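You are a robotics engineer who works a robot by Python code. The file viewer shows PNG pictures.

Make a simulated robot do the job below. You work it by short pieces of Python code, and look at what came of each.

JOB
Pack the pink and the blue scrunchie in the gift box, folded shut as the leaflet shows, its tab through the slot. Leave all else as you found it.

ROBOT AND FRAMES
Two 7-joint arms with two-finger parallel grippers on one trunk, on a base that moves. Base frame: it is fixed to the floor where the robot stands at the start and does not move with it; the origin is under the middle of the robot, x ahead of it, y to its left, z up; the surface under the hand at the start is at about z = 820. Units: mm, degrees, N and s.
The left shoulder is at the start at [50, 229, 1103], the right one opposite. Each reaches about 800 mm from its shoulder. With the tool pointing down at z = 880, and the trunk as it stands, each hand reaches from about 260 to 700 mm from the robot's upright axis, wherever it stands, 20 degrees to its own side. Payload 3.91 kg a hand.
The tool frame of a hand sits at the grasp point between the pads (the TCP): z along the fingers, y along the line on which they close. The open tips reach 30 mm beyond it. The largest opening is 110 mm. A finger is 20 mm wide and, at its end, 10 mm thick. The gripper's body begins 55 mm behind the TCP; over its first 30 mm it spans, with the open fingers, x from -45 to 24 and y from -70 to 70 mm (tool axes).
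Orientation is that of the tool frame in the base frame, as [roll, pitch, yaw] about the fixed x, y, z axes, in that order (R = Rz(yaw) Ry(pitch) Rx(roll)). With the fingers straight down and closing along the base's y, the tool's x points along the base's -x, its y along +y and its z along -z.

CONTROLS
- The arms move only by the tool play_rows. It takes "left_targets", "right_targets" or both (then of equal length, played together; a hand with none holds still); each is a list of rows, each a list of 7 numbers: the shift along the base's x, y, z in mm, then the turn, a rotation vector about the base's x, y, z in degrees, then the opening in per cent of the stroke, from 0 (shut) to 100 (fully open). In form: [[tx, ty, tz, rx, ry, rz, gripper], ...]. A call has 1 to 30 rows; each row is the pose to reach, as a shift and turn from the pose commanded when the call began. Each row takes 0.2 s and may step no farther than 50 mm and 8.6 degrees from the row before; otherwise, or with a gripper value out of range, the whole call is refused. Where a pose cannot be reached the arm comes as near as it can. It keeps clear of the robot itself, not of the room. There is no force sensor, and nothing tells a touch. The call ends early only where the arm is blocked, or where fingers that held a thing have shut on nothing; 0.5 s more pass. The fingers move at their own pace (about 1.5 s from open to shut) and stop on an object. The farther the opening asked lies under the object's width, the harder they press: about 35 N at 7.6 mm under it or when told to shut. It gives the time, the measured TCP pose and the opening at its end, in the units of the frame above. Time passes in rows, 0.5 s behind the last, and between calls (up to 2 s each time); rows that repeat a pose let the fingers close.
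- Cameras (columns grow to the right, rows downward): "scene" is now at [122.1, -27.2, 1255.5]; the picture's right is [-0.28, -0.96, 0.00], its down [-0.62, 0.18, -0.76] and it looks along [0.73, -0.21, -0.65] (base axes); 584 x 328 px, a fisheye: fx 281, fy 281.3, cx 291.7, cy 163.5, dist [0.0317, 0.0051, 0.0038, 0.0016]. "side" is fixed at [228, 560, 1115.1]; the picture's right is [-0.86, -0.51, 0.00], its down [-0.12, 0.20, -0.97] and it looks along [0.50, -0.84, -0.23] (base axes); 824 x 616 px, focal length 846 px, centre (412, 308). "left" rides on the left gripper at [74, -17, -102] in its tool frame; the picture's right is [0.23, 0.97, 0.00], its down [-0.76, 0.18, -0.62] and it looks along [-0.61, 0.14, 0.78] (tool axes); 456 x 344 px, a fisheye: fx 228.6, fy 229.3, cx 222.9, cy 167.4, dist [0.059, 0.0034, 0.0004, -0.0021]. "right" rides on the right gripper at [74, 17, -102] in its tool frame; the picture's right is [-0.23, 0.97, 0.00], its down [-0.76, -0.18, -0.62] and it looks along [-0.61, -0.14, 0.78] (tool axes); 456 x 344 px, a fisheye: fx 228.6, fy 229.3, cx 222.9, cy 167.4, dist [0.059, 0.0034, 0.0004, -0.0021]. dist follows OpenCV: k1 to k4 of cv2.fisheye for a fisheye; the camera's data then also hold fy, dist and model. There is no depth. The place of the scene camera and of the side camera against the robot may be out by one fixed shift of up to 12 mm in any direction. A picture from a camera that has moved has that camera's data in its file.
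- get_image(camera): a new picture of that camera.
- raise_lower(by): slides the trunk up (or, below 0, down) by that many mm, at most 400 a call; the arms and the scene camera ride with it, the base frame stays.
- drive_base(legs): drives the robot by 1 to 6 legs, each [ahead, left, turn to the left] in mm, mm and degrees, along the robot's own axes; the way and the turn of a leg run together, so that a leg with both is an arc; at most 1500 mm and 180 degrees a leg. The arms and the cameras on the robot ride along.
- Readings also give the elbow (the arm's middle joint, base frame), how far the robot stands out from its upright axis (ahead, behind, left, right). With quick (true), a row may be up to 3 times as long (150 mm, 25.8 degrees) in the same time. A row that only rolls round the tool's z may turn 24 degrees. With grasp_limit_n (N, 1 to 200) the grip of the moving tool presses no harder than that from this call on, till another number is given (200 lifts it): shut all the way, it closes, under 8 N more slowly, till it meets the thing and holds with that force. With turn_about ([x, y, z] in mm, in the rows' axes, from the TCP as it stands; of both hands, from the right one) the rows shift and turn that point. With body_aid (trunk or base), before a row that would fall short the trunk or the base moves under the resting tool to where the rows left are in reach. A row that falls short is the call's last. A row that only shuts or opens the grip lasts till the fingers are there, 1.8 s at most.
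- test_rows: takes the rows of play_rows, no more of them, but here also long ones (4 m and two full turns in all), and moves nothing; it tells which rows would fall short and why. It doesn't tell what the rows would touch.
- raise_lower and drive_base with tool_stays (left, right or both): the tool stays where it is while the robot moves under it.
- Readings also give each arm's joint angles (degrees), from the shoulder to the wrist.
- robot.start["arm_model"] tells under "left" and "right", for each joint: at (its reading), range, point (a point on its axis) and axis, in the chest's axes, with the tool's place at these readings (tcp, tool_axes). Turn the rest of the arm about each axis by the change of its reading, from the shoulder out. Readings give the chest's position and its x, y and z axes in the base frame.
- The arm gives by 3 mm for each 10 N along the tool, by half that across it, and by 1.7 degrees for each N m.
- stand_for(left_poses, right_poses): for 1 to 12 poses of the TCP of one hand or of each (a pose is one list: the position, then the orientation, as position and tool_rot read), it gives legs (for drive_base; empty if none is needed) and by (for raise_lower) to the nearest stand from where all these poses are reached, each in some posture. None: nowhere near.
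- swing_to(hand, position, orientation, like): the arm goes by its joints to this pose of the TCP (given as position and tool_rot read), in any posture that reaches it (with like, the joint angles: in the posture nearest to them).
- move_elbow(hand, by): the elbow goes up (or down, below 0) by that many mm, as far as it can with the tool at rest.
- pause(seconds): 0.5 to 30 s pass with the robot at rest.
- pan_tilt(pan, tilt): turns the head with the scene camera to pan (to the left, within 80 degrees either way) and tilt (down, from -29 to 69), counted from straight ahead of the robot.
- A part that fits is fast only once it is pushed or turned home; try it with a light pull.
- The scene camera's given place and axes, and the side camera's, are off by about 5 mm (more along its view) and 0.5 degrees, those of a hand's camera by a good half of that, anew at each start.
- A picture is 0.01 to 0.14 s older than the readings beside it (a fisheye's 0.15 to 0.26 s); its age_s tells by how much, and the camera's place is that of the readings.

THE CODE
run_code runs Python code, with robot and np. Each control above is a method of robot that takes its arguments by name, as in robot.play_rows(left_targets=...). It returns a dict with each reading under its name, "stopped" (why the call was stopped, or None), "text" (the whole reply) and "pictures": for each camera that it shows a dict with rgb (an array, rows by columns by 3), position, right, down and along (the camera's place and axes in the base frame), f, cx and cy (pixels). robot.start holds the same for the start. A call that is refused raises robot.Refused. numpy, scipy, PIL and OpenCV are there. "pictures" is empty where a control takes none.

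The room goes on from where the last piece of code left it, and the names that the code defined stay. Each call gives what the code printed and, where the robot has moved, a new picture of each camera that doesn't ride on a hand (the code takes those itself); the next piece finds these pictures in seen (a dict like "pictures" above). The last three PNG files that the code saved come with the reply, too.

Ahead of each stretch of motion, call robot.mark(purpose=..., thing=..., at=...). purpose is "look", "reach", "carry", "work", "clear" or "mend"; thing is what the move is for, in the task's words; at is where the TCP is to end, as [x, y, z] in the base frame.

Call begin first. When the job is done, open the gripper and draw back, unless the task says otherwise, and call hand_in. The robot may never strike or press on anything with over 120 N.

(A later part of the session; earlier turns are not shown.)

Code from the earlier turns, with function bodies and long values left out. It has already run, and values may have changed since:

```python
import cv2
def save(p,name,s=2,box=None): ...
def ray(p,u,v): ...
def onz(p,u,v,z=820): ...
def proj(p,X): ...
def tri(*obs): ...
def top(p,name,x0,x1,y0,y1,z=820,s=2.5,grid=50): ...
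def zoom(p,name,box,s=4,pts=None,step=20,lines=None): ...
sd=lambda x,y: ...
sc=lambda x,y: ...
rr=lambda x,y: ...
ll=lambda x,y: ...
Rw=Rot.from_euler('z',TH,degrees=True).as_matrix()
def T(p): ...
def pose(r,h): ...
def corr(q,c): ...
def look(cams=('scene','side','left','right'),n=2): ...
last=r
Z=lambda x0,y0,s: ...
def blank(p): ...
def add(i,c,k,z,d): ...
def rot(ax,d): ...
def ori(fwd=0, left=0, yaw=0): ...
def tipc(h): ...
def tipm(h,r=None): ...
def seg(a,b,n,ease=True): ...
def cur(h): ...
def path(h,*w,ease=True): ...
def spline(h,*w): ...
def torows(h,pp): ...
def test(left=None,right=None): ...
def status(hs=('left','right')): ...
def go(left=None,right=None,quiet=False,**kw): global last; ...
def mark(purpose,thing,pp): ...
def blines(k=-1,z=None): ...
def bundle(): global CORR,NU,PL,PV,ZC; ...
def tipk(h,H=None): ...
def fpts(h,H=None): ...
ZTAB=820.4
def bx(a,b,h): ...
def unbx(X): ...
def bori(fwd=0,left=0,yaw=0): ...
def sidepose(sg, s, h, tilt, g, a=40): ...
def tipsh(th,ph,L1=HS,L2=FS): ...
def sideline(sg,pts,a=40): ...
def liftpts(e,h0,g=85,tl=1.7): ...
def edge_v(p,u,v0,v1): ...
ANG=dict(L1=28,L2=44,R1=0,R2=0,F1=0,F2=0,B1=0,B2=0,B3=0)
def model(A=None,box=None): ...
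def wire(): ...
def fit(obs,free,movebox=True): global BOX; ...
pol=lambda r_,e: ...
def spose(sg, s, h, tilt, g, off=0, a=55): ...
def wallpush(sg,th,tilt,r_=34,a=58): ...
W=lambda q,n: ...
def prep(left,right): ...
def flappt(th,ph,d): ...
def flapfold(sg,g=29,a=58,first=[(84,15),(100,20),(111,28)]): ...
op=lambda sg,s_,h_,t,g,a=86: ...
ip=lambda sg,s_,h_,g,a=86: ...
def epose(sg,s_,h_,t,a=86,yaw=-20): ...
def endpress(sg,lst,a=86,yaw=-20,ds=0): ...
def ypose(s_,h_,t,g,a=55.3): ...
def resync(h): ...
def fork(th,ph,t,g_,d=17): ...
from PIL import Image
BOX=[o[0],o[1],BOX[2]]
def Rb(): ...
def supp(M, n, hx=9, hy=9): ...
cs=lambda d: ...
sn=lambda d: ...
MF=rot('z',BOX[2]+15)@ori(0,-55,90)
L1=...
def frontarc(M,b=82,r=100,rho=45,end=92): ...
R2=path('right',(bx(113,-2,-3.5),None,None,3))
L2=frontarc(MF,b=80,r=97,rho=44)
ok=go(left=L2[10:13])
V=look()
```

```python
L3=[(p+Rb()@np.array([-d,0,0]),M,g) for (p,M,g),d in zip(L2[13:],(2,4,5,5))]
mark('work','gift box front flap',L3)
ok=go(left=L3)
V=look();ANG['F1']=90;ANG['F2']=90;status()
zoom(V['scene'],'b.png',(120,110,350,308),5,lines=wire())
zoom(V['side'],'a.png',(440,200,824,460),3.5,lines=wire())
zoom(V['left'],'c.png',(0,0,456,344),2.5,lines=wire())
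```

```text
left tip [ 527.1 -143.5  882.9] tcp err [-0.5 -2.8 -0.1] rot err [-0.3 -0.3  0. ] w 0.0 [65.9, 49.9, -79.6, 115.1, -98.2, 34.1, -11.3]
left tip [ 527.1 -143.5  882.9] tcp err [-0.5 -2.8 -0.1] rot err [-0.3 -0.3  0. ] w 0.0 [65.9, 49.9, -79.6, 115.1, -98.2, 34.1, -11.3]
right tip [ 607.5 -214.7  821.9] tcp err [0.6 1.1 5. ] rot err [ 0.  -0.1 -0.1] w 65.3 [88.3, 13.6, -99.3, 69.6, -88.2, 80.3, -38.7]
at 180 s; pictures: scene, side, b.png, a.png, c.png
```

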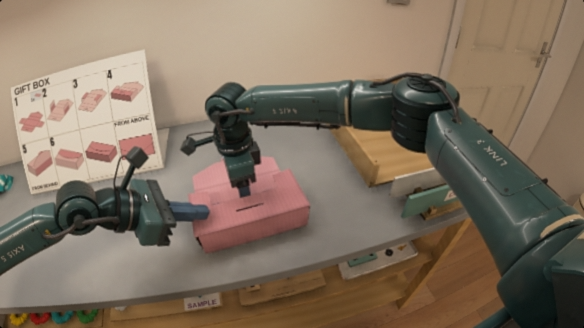

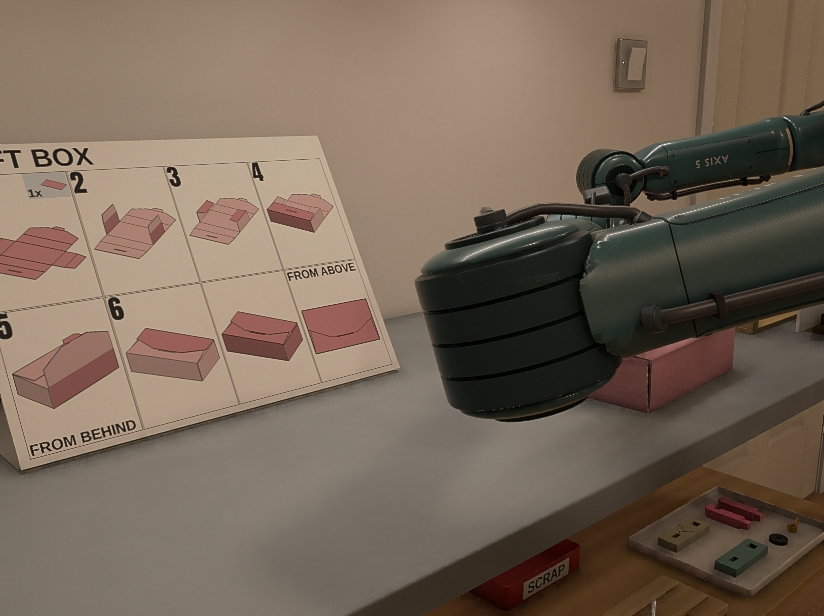

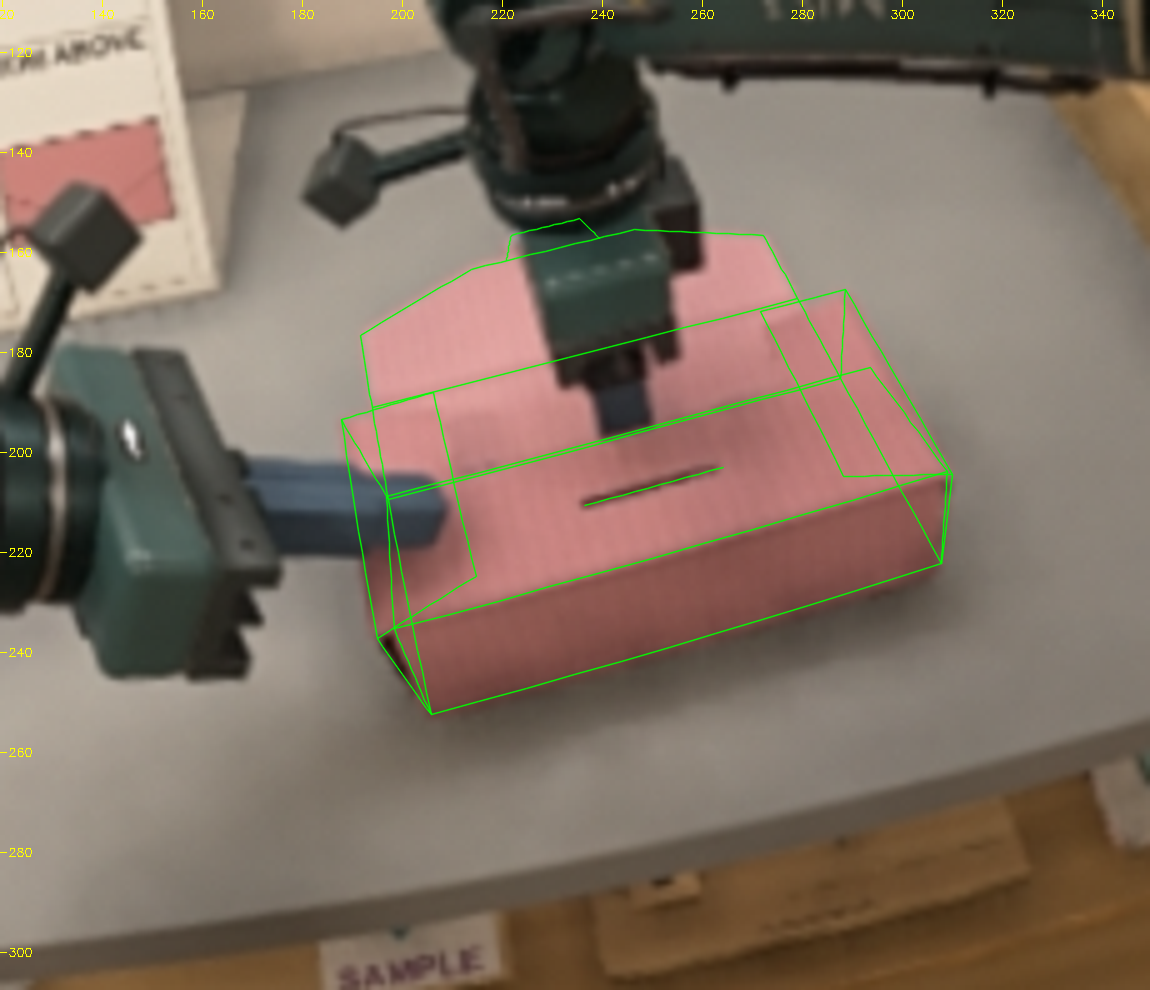

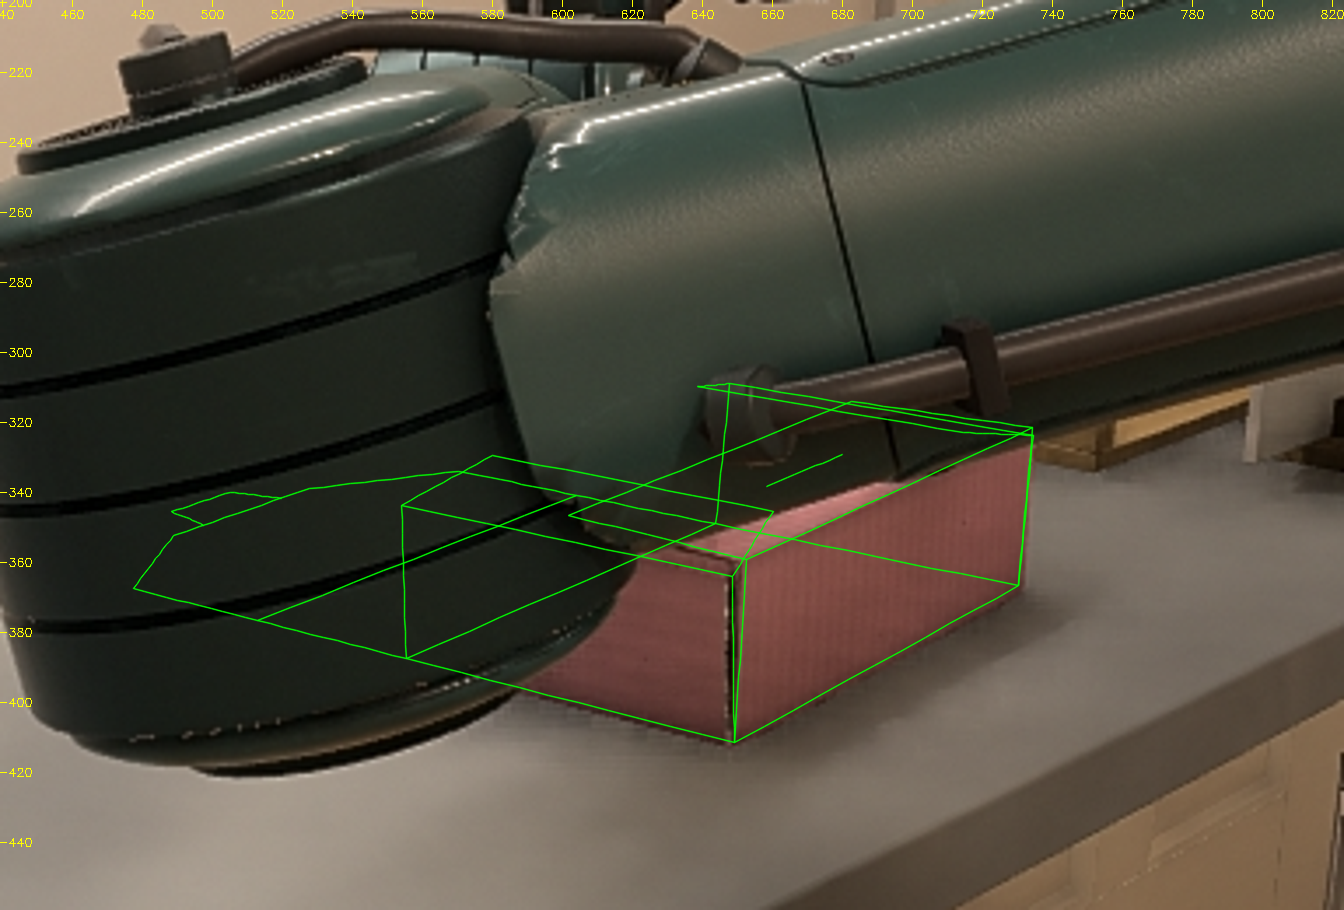

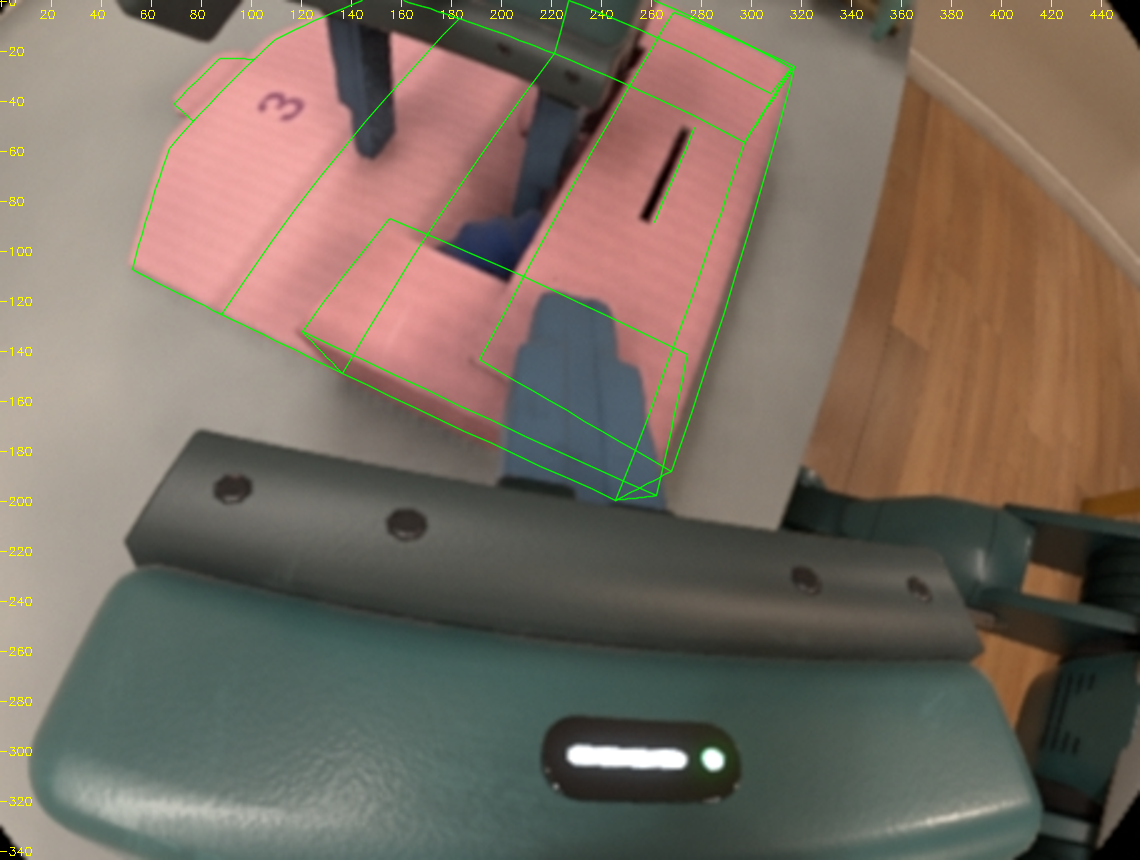

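```python
def topb(p,name,a0,a1,b0,b1,h=1.3,s=8,grid=10):
    A,B=np.meshgrid(np.arange(a1,a0,-1/s),np.arange(b1,b0,-1/s),indexing='ij')
    P=np.stack([A,B,np.full_like(A,h)],-1)@Rb().T+[BOX[0],BOX[1],ZTAB]
    uv=proj(p,P).astype(np.float32);im=cv2.remap(p['rgb'],uv[...,0],uv[...,1],cv2.INTER_CUBIC)
    for a in range(int(np.ceil(a0/grid)*grid),a1,grid):
        r=int((a1-a)*s);cv2.putText(im,str(a),(2,r+4),0,0.4,(0,0,255),1)
        for b in range(int(np.ceil(b0/grid)*grid),b1,grid): cv2.drawMarker(im,(int((b1-b)*s),r),(0,0,255),0,4,1)
    for b in range(int(np.ceil(b0/grid)*grid),b1,grid): cv2.putText(im,str(b),(int((b1-b)*s)-10,12),0,0.4,(0,0,255),1)
    if name: Image.fromarray(im).save(name)
    return im
Vr=look(('right','left'),8)
a=topb(Vr['right'],None,230,280,-60,60,s=10);b=topb(Vr['left'],None,230,280,-60,60,s=10)
Image.fromarray(np.vstack([a,b])).save('a.png')
topb(Vr['left'],'b.png',10,70,-60,60,h=56,s=10)
zoom(V['side'],'c.png',(0,300,240,430),6)
```

```text
at 180 s; pictures: a.png, b.png, c.png
```

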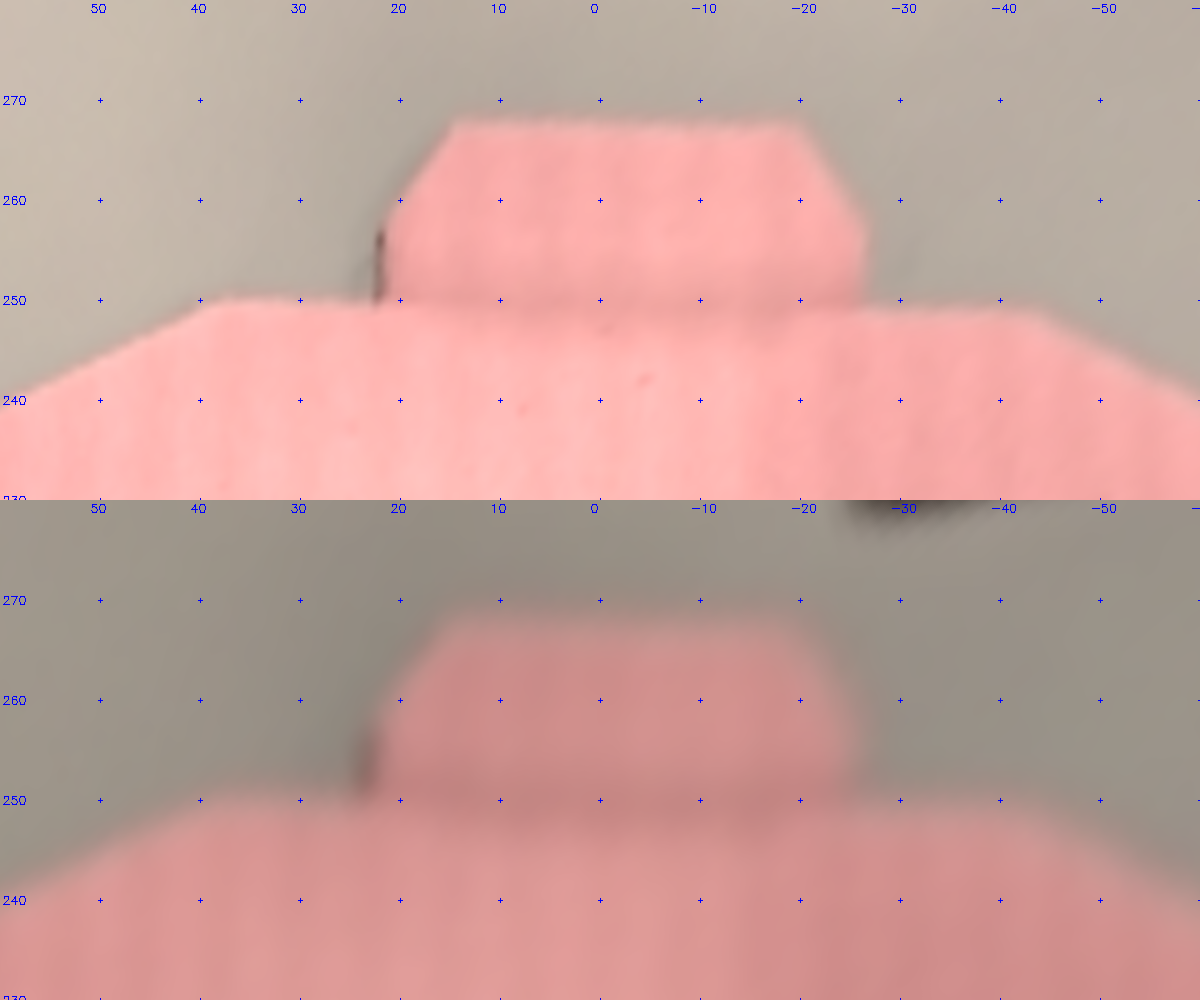

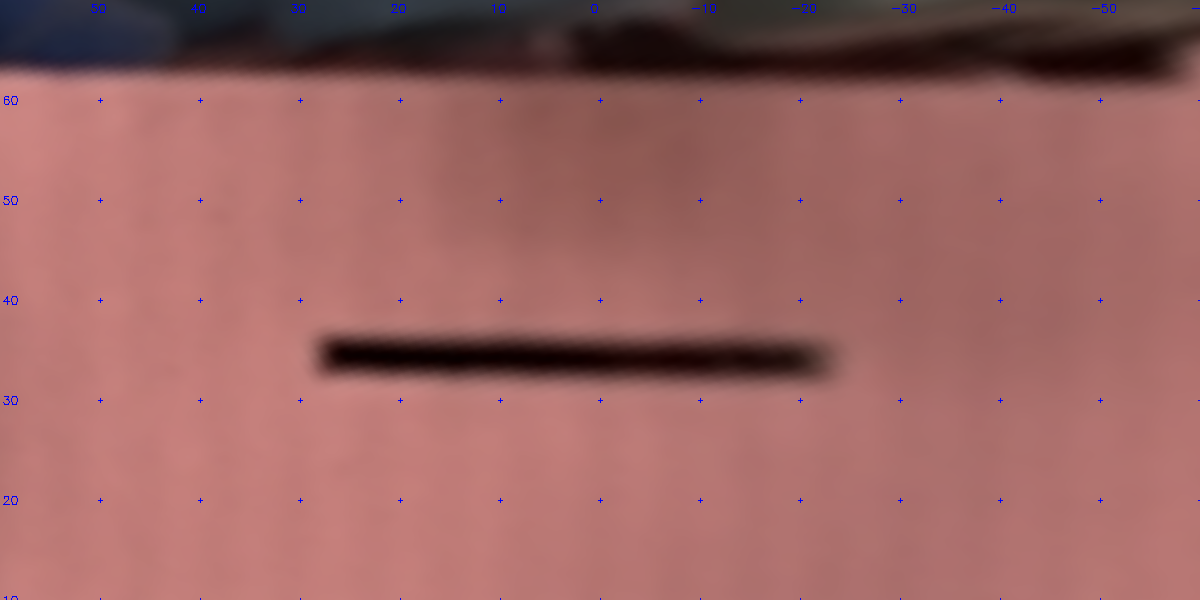

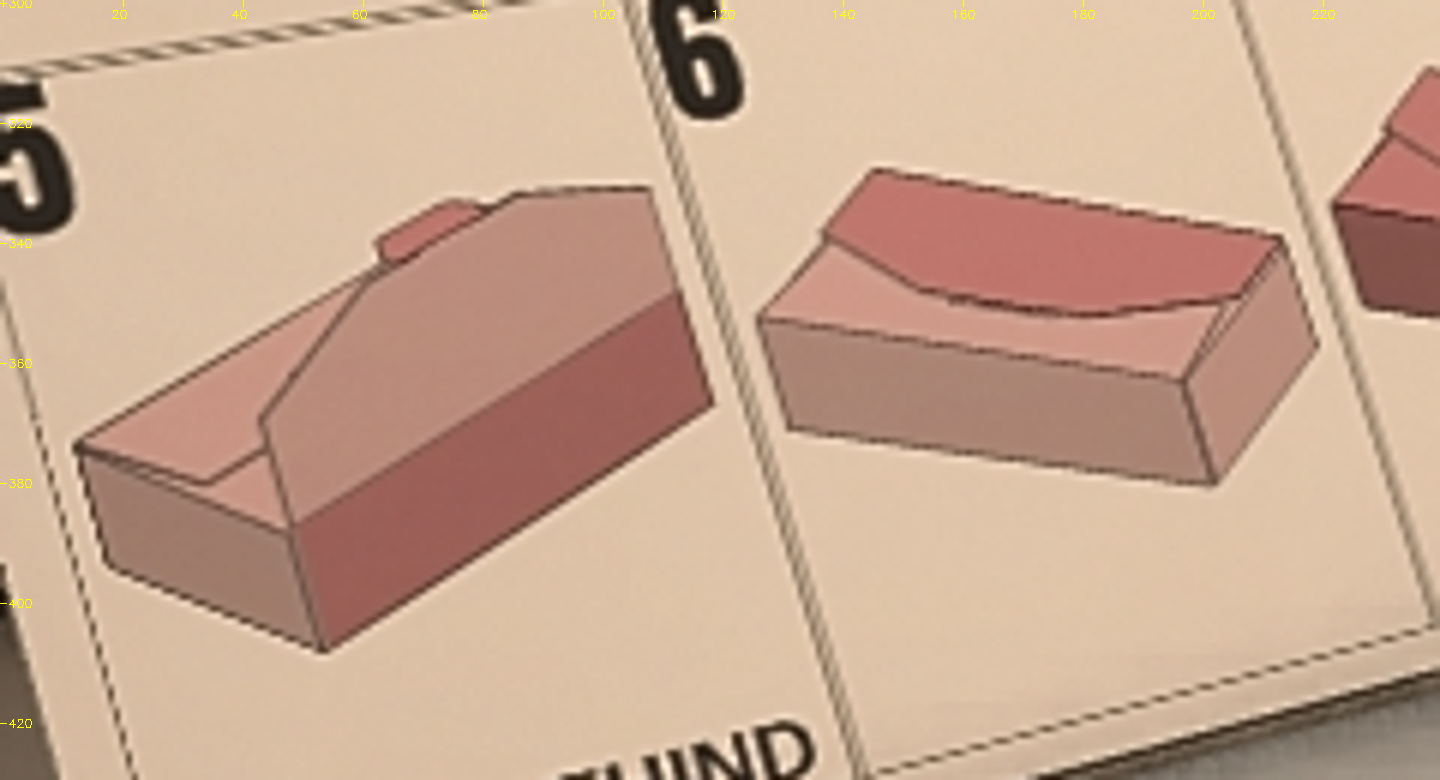

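```python
ML=rot('z',BOX[2]+25)@ori(0,-55,90)
L=spline('left',(bx(34,92,88),None,None,3),(bx(45,125,95),None,None,2),(bx(140,135,75),ML,None,5),(bx(215,90,40),None,None,5),(bx(228,60,16),None,None,3))
RT=bori(15,0,0)
R=[cur('right')]*4+spline('right',(bx(120,-2,35),None,None,2),(bx(185,-10,55),bori(6,0,-60),None,4),(bx(255,-4,40),bori(15,0,-8),None,7),(bx(265,-2,14),RT,62,2))
test(left=L,right=R)
```

```text
right hand would fall short: row 19 (row 19: the arm is stretched; short by 5.0 mm and 2.0 degrees; the last pose is in reach with the trunk moved by -50.0 mm; with body_aid the robot looks for a place from which the rows are in reach)
at 180 s; pictures: scene, side
```

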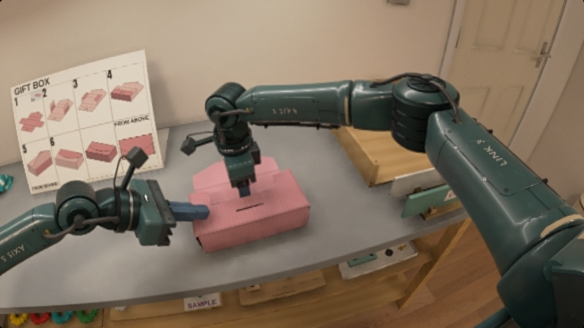

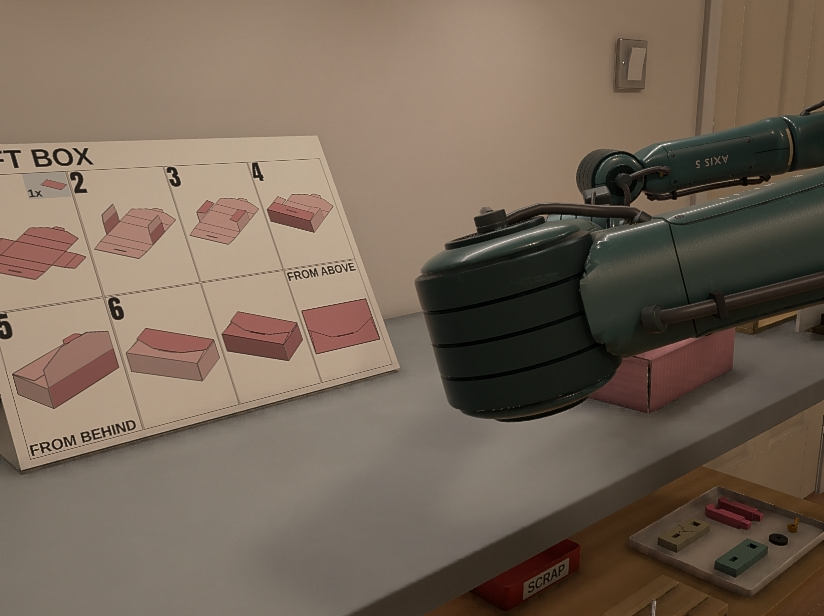

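```python
RT=bori(22,0,0)
R=[cur('right')]*4+spline('right',(bx(120,-2,35),None,None,2),(bx(185,-10,58),bori(9,0,-60),None,4),(bx(255,-4,40),bori(21,0,-8),None,7),(bx(264,-2,12),RT,62,2))
r=test(left=L,right=R)
if r['text'].startswith('every'):
    mark('reach','gift box tab',R)
    ok=go(left=L,right=R)
    V=look();ANG['F1']=45;ANG['F2']=45
    zoom(V['scene'],'b.png',(120,90,350,288),5,lines=wire())
    zoom(V['right'],'a.png',(0,0,456,344),2.5,pts=fpts('right'))
    zoom(V['left'],'c.png',(0,0,456,344),2.5,pts=fpts('right'))
```

```text
every row is in reach
left tip [ 714.6 -143.4  834.9] tcp err [-1.2  0.2 -1.5] rot err [-0.2  0.1 -0. ] w 0.0 [66.0, 26.8, -74.8, 68.0, -81.2, 36.3, -37.2]
right tip [ 758.  -199.8  832.2] tcp err [ 0.6  2.2 -0.2] rot err [-0.1 -0.2  0.3] w 62.7 [86.4, 0.2, -100.1, 38.3, -97.7, 62.8, -142.8]
at 185 s; pictures: scene, side, b.png, a.png, c.png
```

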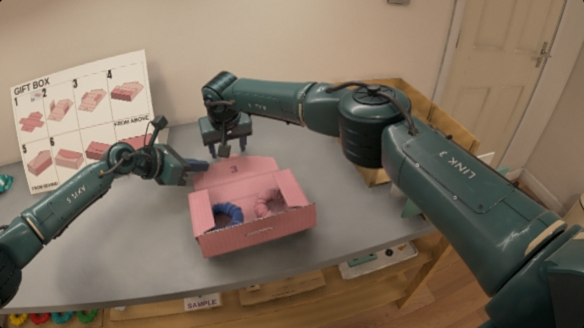

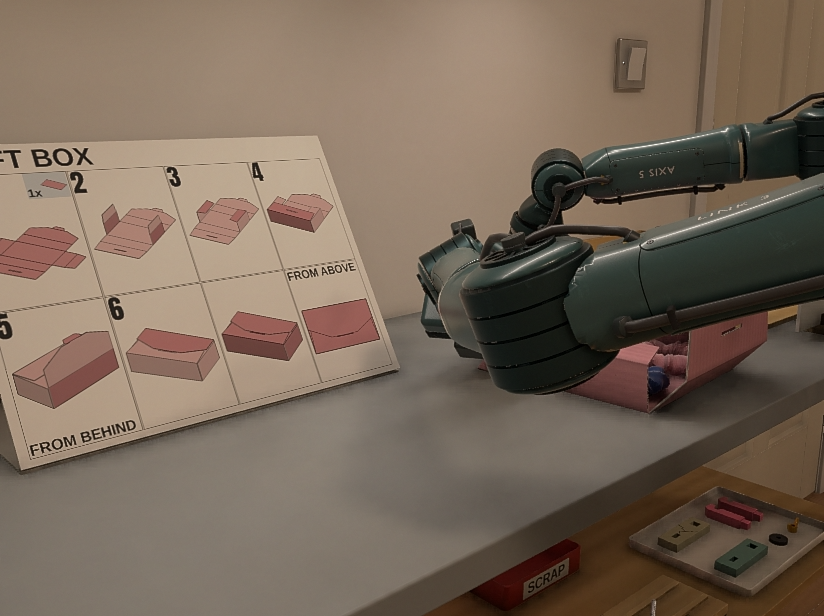

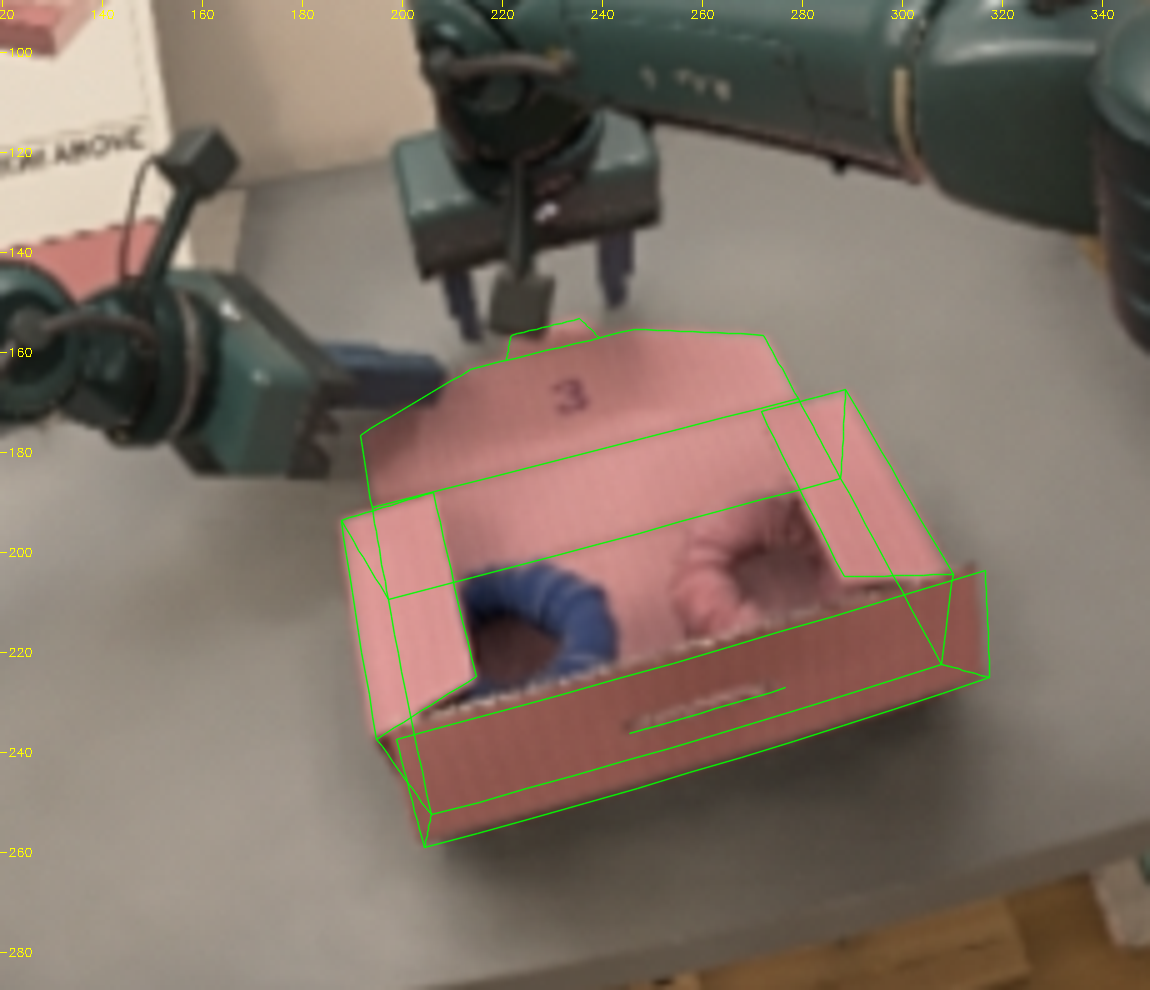

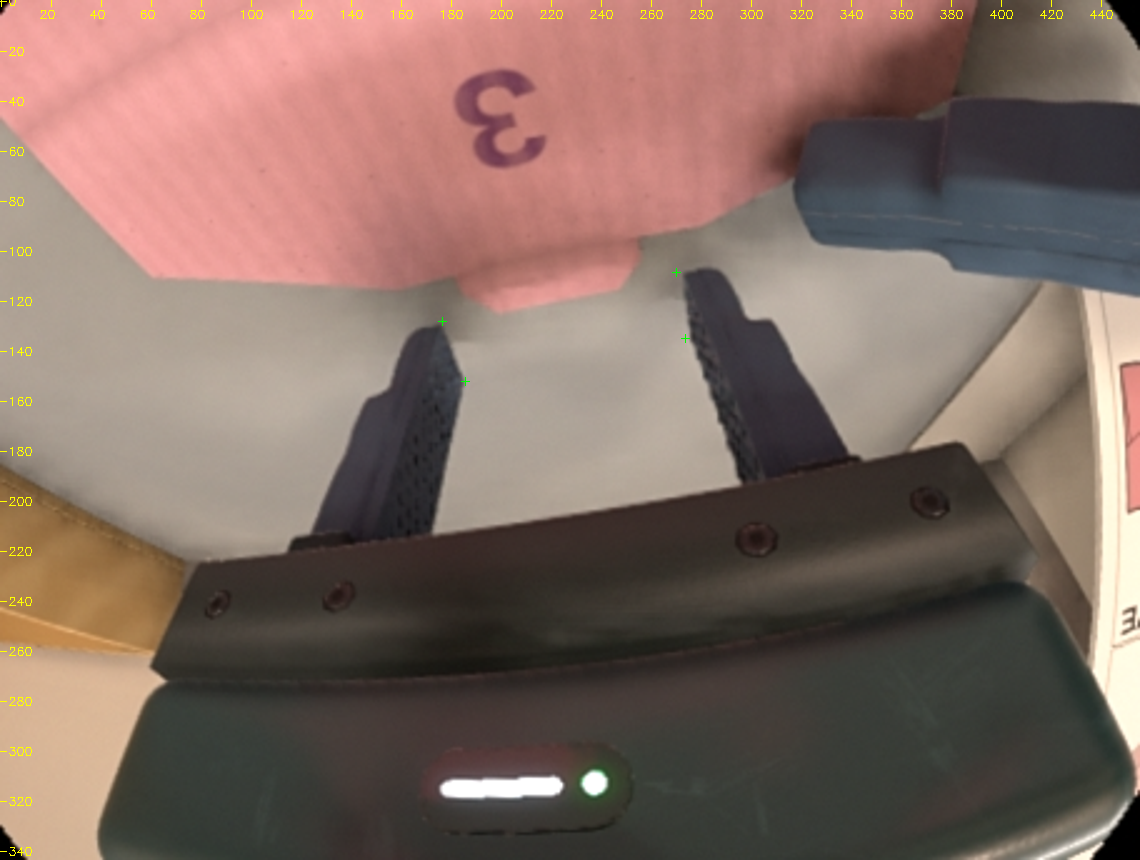

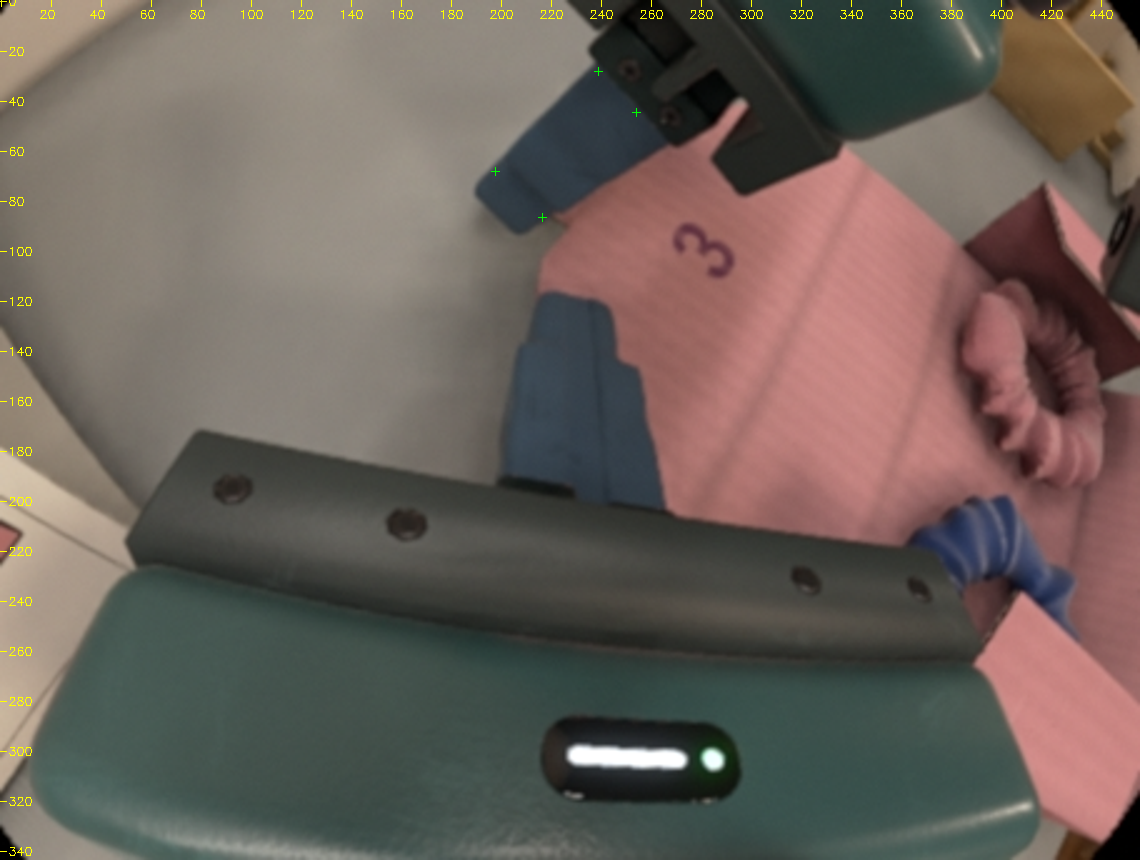

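```python
Vr=look(('right','left'),6)
a=topb(Vr['right'],None,230,290,-60,70,s=10)
Image.fromarray(a).save('a.png')
zoom(Vr['right'],'b.png',(140,70,320,170),8,pts=fpts('right'))
print(unbx(tipk('right')[0]),[unbx(p).round(1) for p in fpts('right')],unbx(tipk('left')[0]))
```

```text
[264.85251558  -0.87614008  13.0973709 ] [array([274.2, -32.2,  16.9]), array([274. ,  30.5,  16.9]), array([255.7, -32.3,   9.3]), array([255.5,  30.4,   9.3])] [228.43375301  61.06787914  16.41502391]
at 185 s; pictures: a.png, b.png
```

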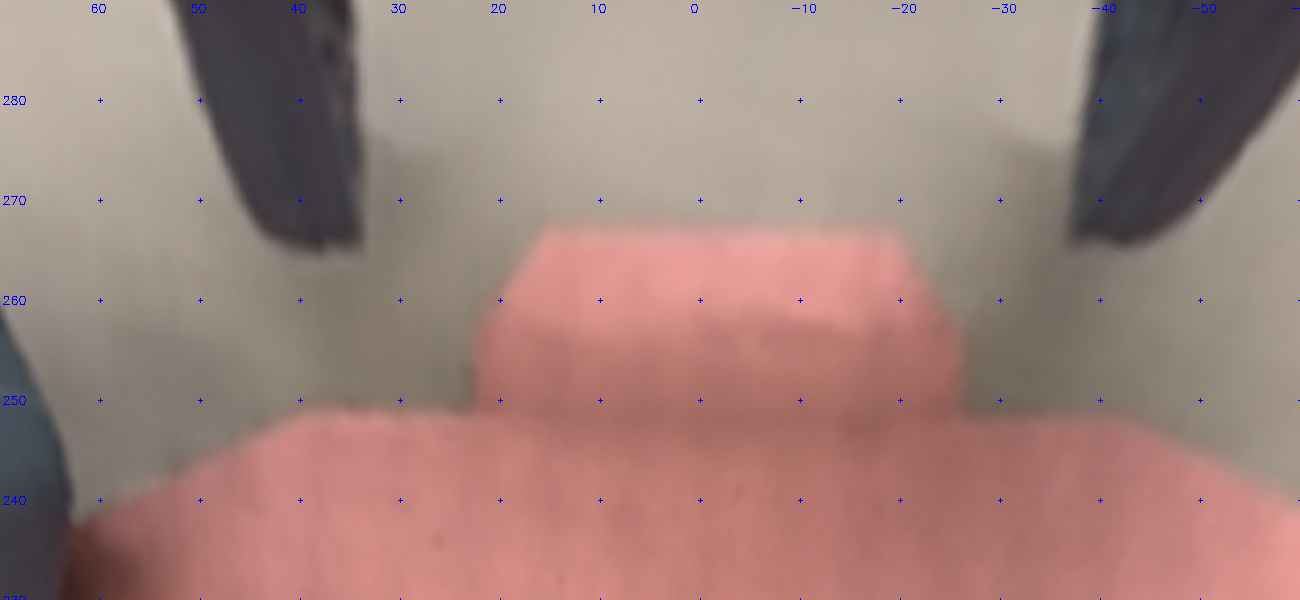

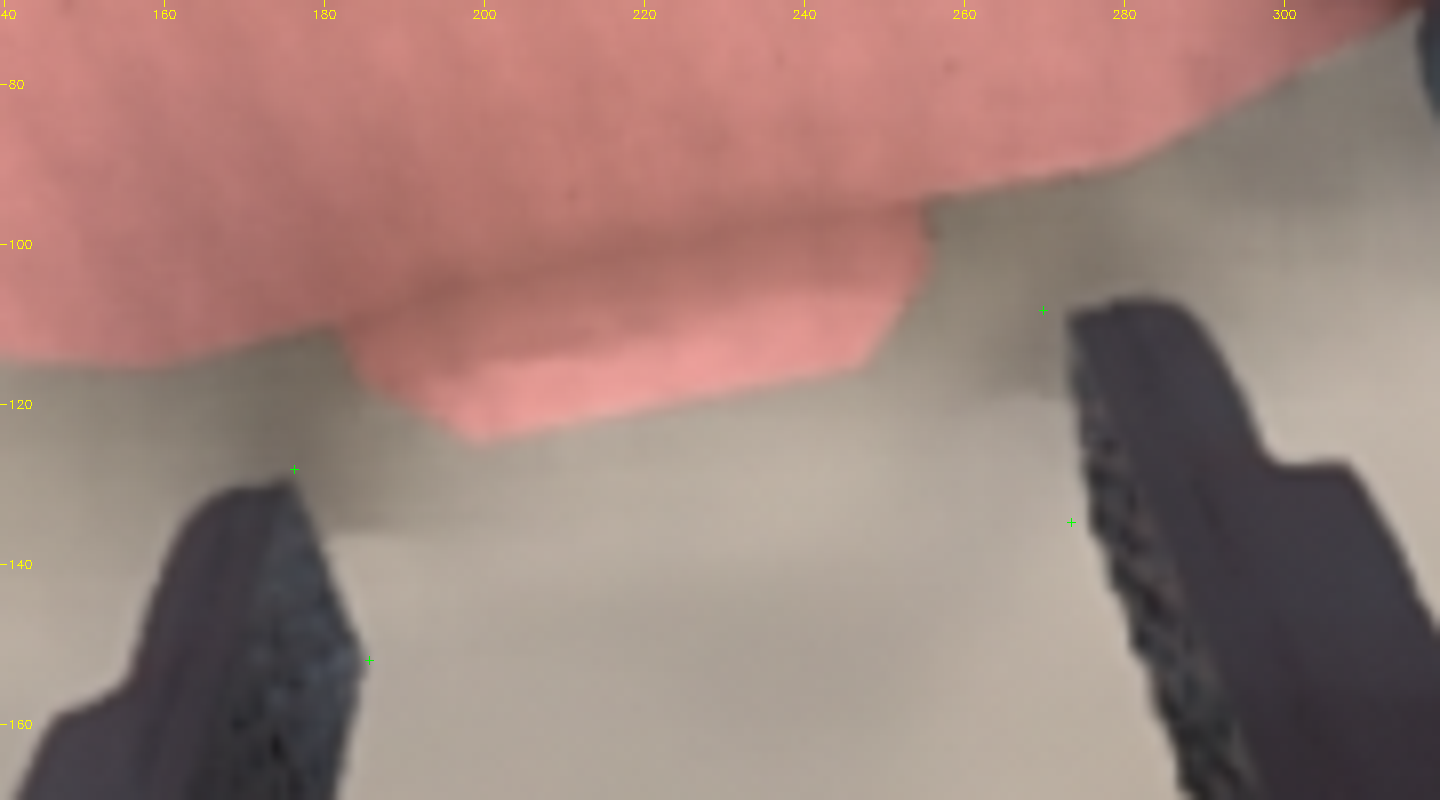

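```python
L=path('left',(bx(228,55,4.0),None,None,3))
R=path('right',(bx(263,-3.2,2.0),None,57,3))
mark('reach','gift box tab',R)
ok=go(left=L,right=R)
Vr=look(('right','left'),4)
a=topb(Vr['right'],'a.png',230,290,-60,70,h=1,s=10)
zoom(Vr['left'],'b.png',(150,20,320,160),7,pts=fpts('right'))
print(unbx(tipk('right')[0]),[unbx(p).round(1) for p in fpts('right')],unbx(tipk('left')[0]))
```

```text
left tip [ 715.9 -148.7  830.3] tcp err [-0.4  0.   5.6] rot err [-0.5 -0.3 -0.1] w 0.0 [65.1, 25.6, -74.5, 66.6, -80.9, 35.4, -38.7]
right tip [ 756.2 -201.7  824.8] tcp err [-0.3  1.6  2.4] rot err [ 0.  -0.2  0.3] w 58.1 [85.6, 0.6, -100.4, 38.8, -98.1, 61.9, -142.4]
[263.07726317  -1.74458967   2.8359183 ] [array([272.4, -30.8,   6.6]), array([272.2,  27.3,   6.6]), array([253.9, -30.8,  -1. ]), array([253.7,  27.3,  -0.9])] [228.81113674  54.96301096  10.99001032]
at 186 s; pictures: scene, side, a.png, b.png
```

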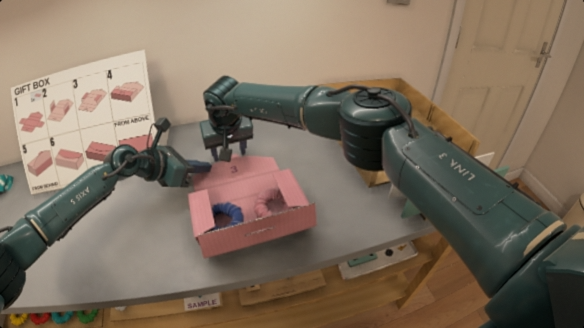

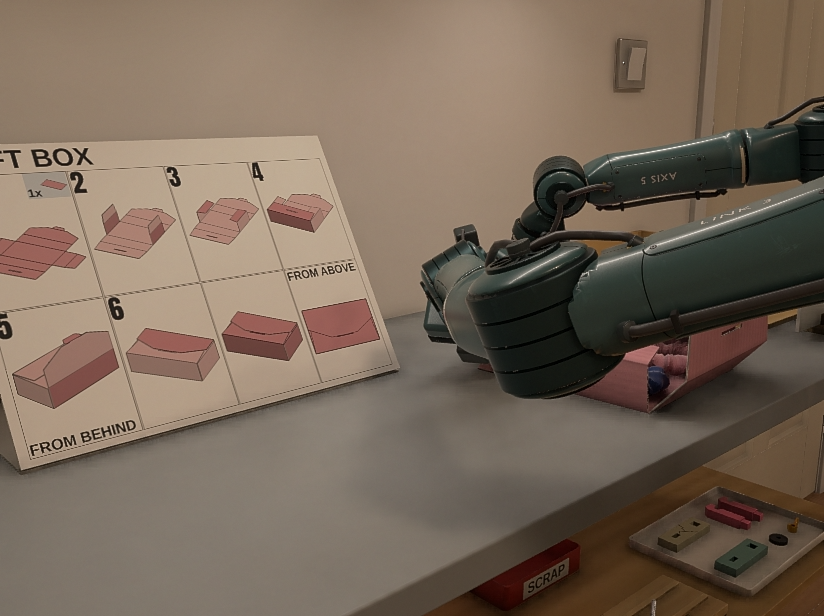

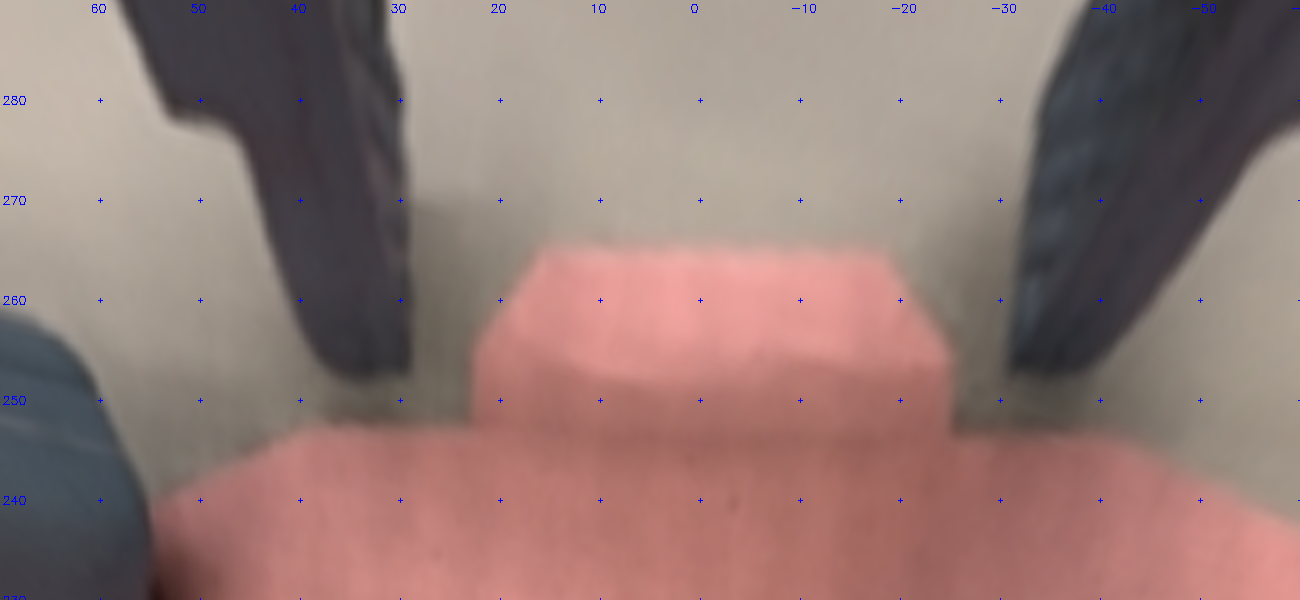

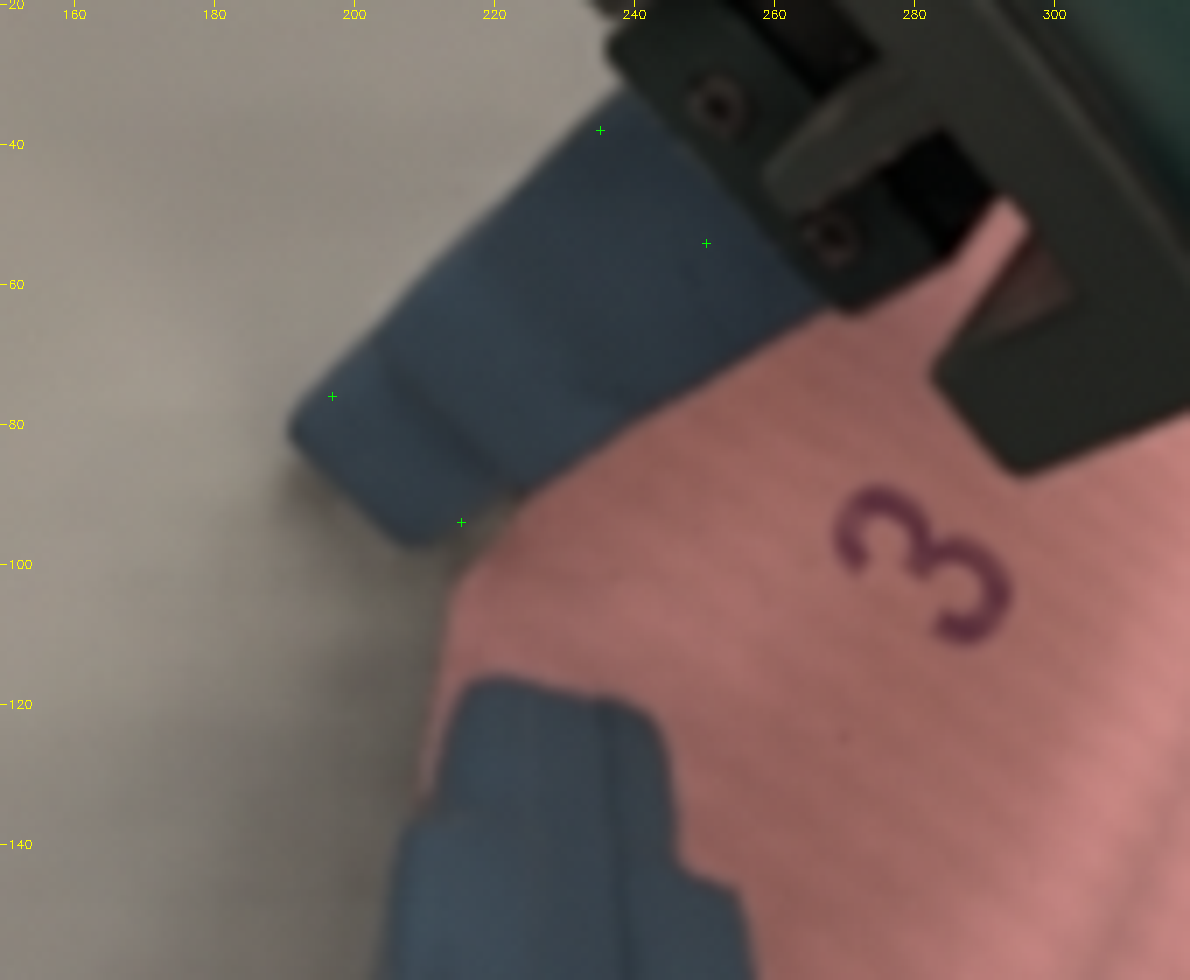

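```python
def tabpose(th,F=10,r=7.0,g=40,dr=0):
    p=np.array([r,-.3]);Rm=np.array([[cs(th),-sn(th)],[sn(th),cs(th)]]);d=Rm@(p+[dr,0])-p
    t=np.array([-sn(th),cs(th)]);e=np.array([-sn(22),cs(22)]);lead=F*(.15*t+.15*e*(e@t))
    return (bx(263+d[0]+lead[0],-3.0,3.5+d[1]+lead[1]),RT,g)
R=path('right',(None,None,40,1))
mark('work','gift box tab',[tabpose(60)])
ok=go(right=R,grasp_limit_n=30)
if ok and last['right_width']>43:
    ok=go(right=[tabpose(0,3),tabpose(5,10),tabpose(22),tabpose(40),tabpose(60)])
Vr=look(('right','left'),3)
zoom(Vr['right'],'a.png',(140,70,320,170),8)
zoom(Vr['left'],'b.png',(150,20,320,160),7)
```

```text
right tip [ 756.4 -201.9  824.9] tcp err [-0.   1.4  2.5] rot err [ 0.  -0.1  0.4] w 46.7 [85.6, 0.4, -100.3, 38.3, -97.9, 62.0, -142.9]
STOPPED clock: 188.7
left_position: [637.2, -325.7, 847.2]
left_tool_rot: [-179.4, -55.8, -77.0]
left_width: 0.0
left_joint angles: [65.1, 25.7, -74.5, 66.9, -81.2, 35.0, -38.5]
left_elbow: [415.2, 61.7, 990.5]
right_position: [651.7, -411.6, 861.3]
right_tool_rot: [-179.9, 22.1, 168.6]
right_width: 39.0
right_joint angles: [86.8, 1.9, -100.5, 41.7, -98.2, 62.9, -140.8]
right_elbow: [302.3, -494.4, 1084.7]
right joints allow a turn about the tool's z of: [310.0, -30.0]
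trunk travel left (down, up): [-324.0, 179.0]
robot x, y, heading: [18.0, -180.8, -16.5]
stands out: [694.0, 295.0, 416.0, 295.0]
chest position: [18.5, -182.5, 1104.1]
chest axes: [[0.9592, -0.2826, 0.0004], [0.2826, 0.9592, 0.0], [-0.0003, 0.0001, 1.0]]
head pan, tilt: [-16.3, 40.3]
stopped in row 5 (right hand): the held thing left the tool; the commanded pose is now the measured one
right tip [ 754.1 -204.7  833.5] tcp err [ 2.6 -1.1  1.5] rot err [-0.1 -0.1  0.2] w 39.0 [86.8, 1.9, -100.5, 41.7, -98.2, 62.9, -140.8]
at 189 s; pictures: scene, side, a.png, b.png
```

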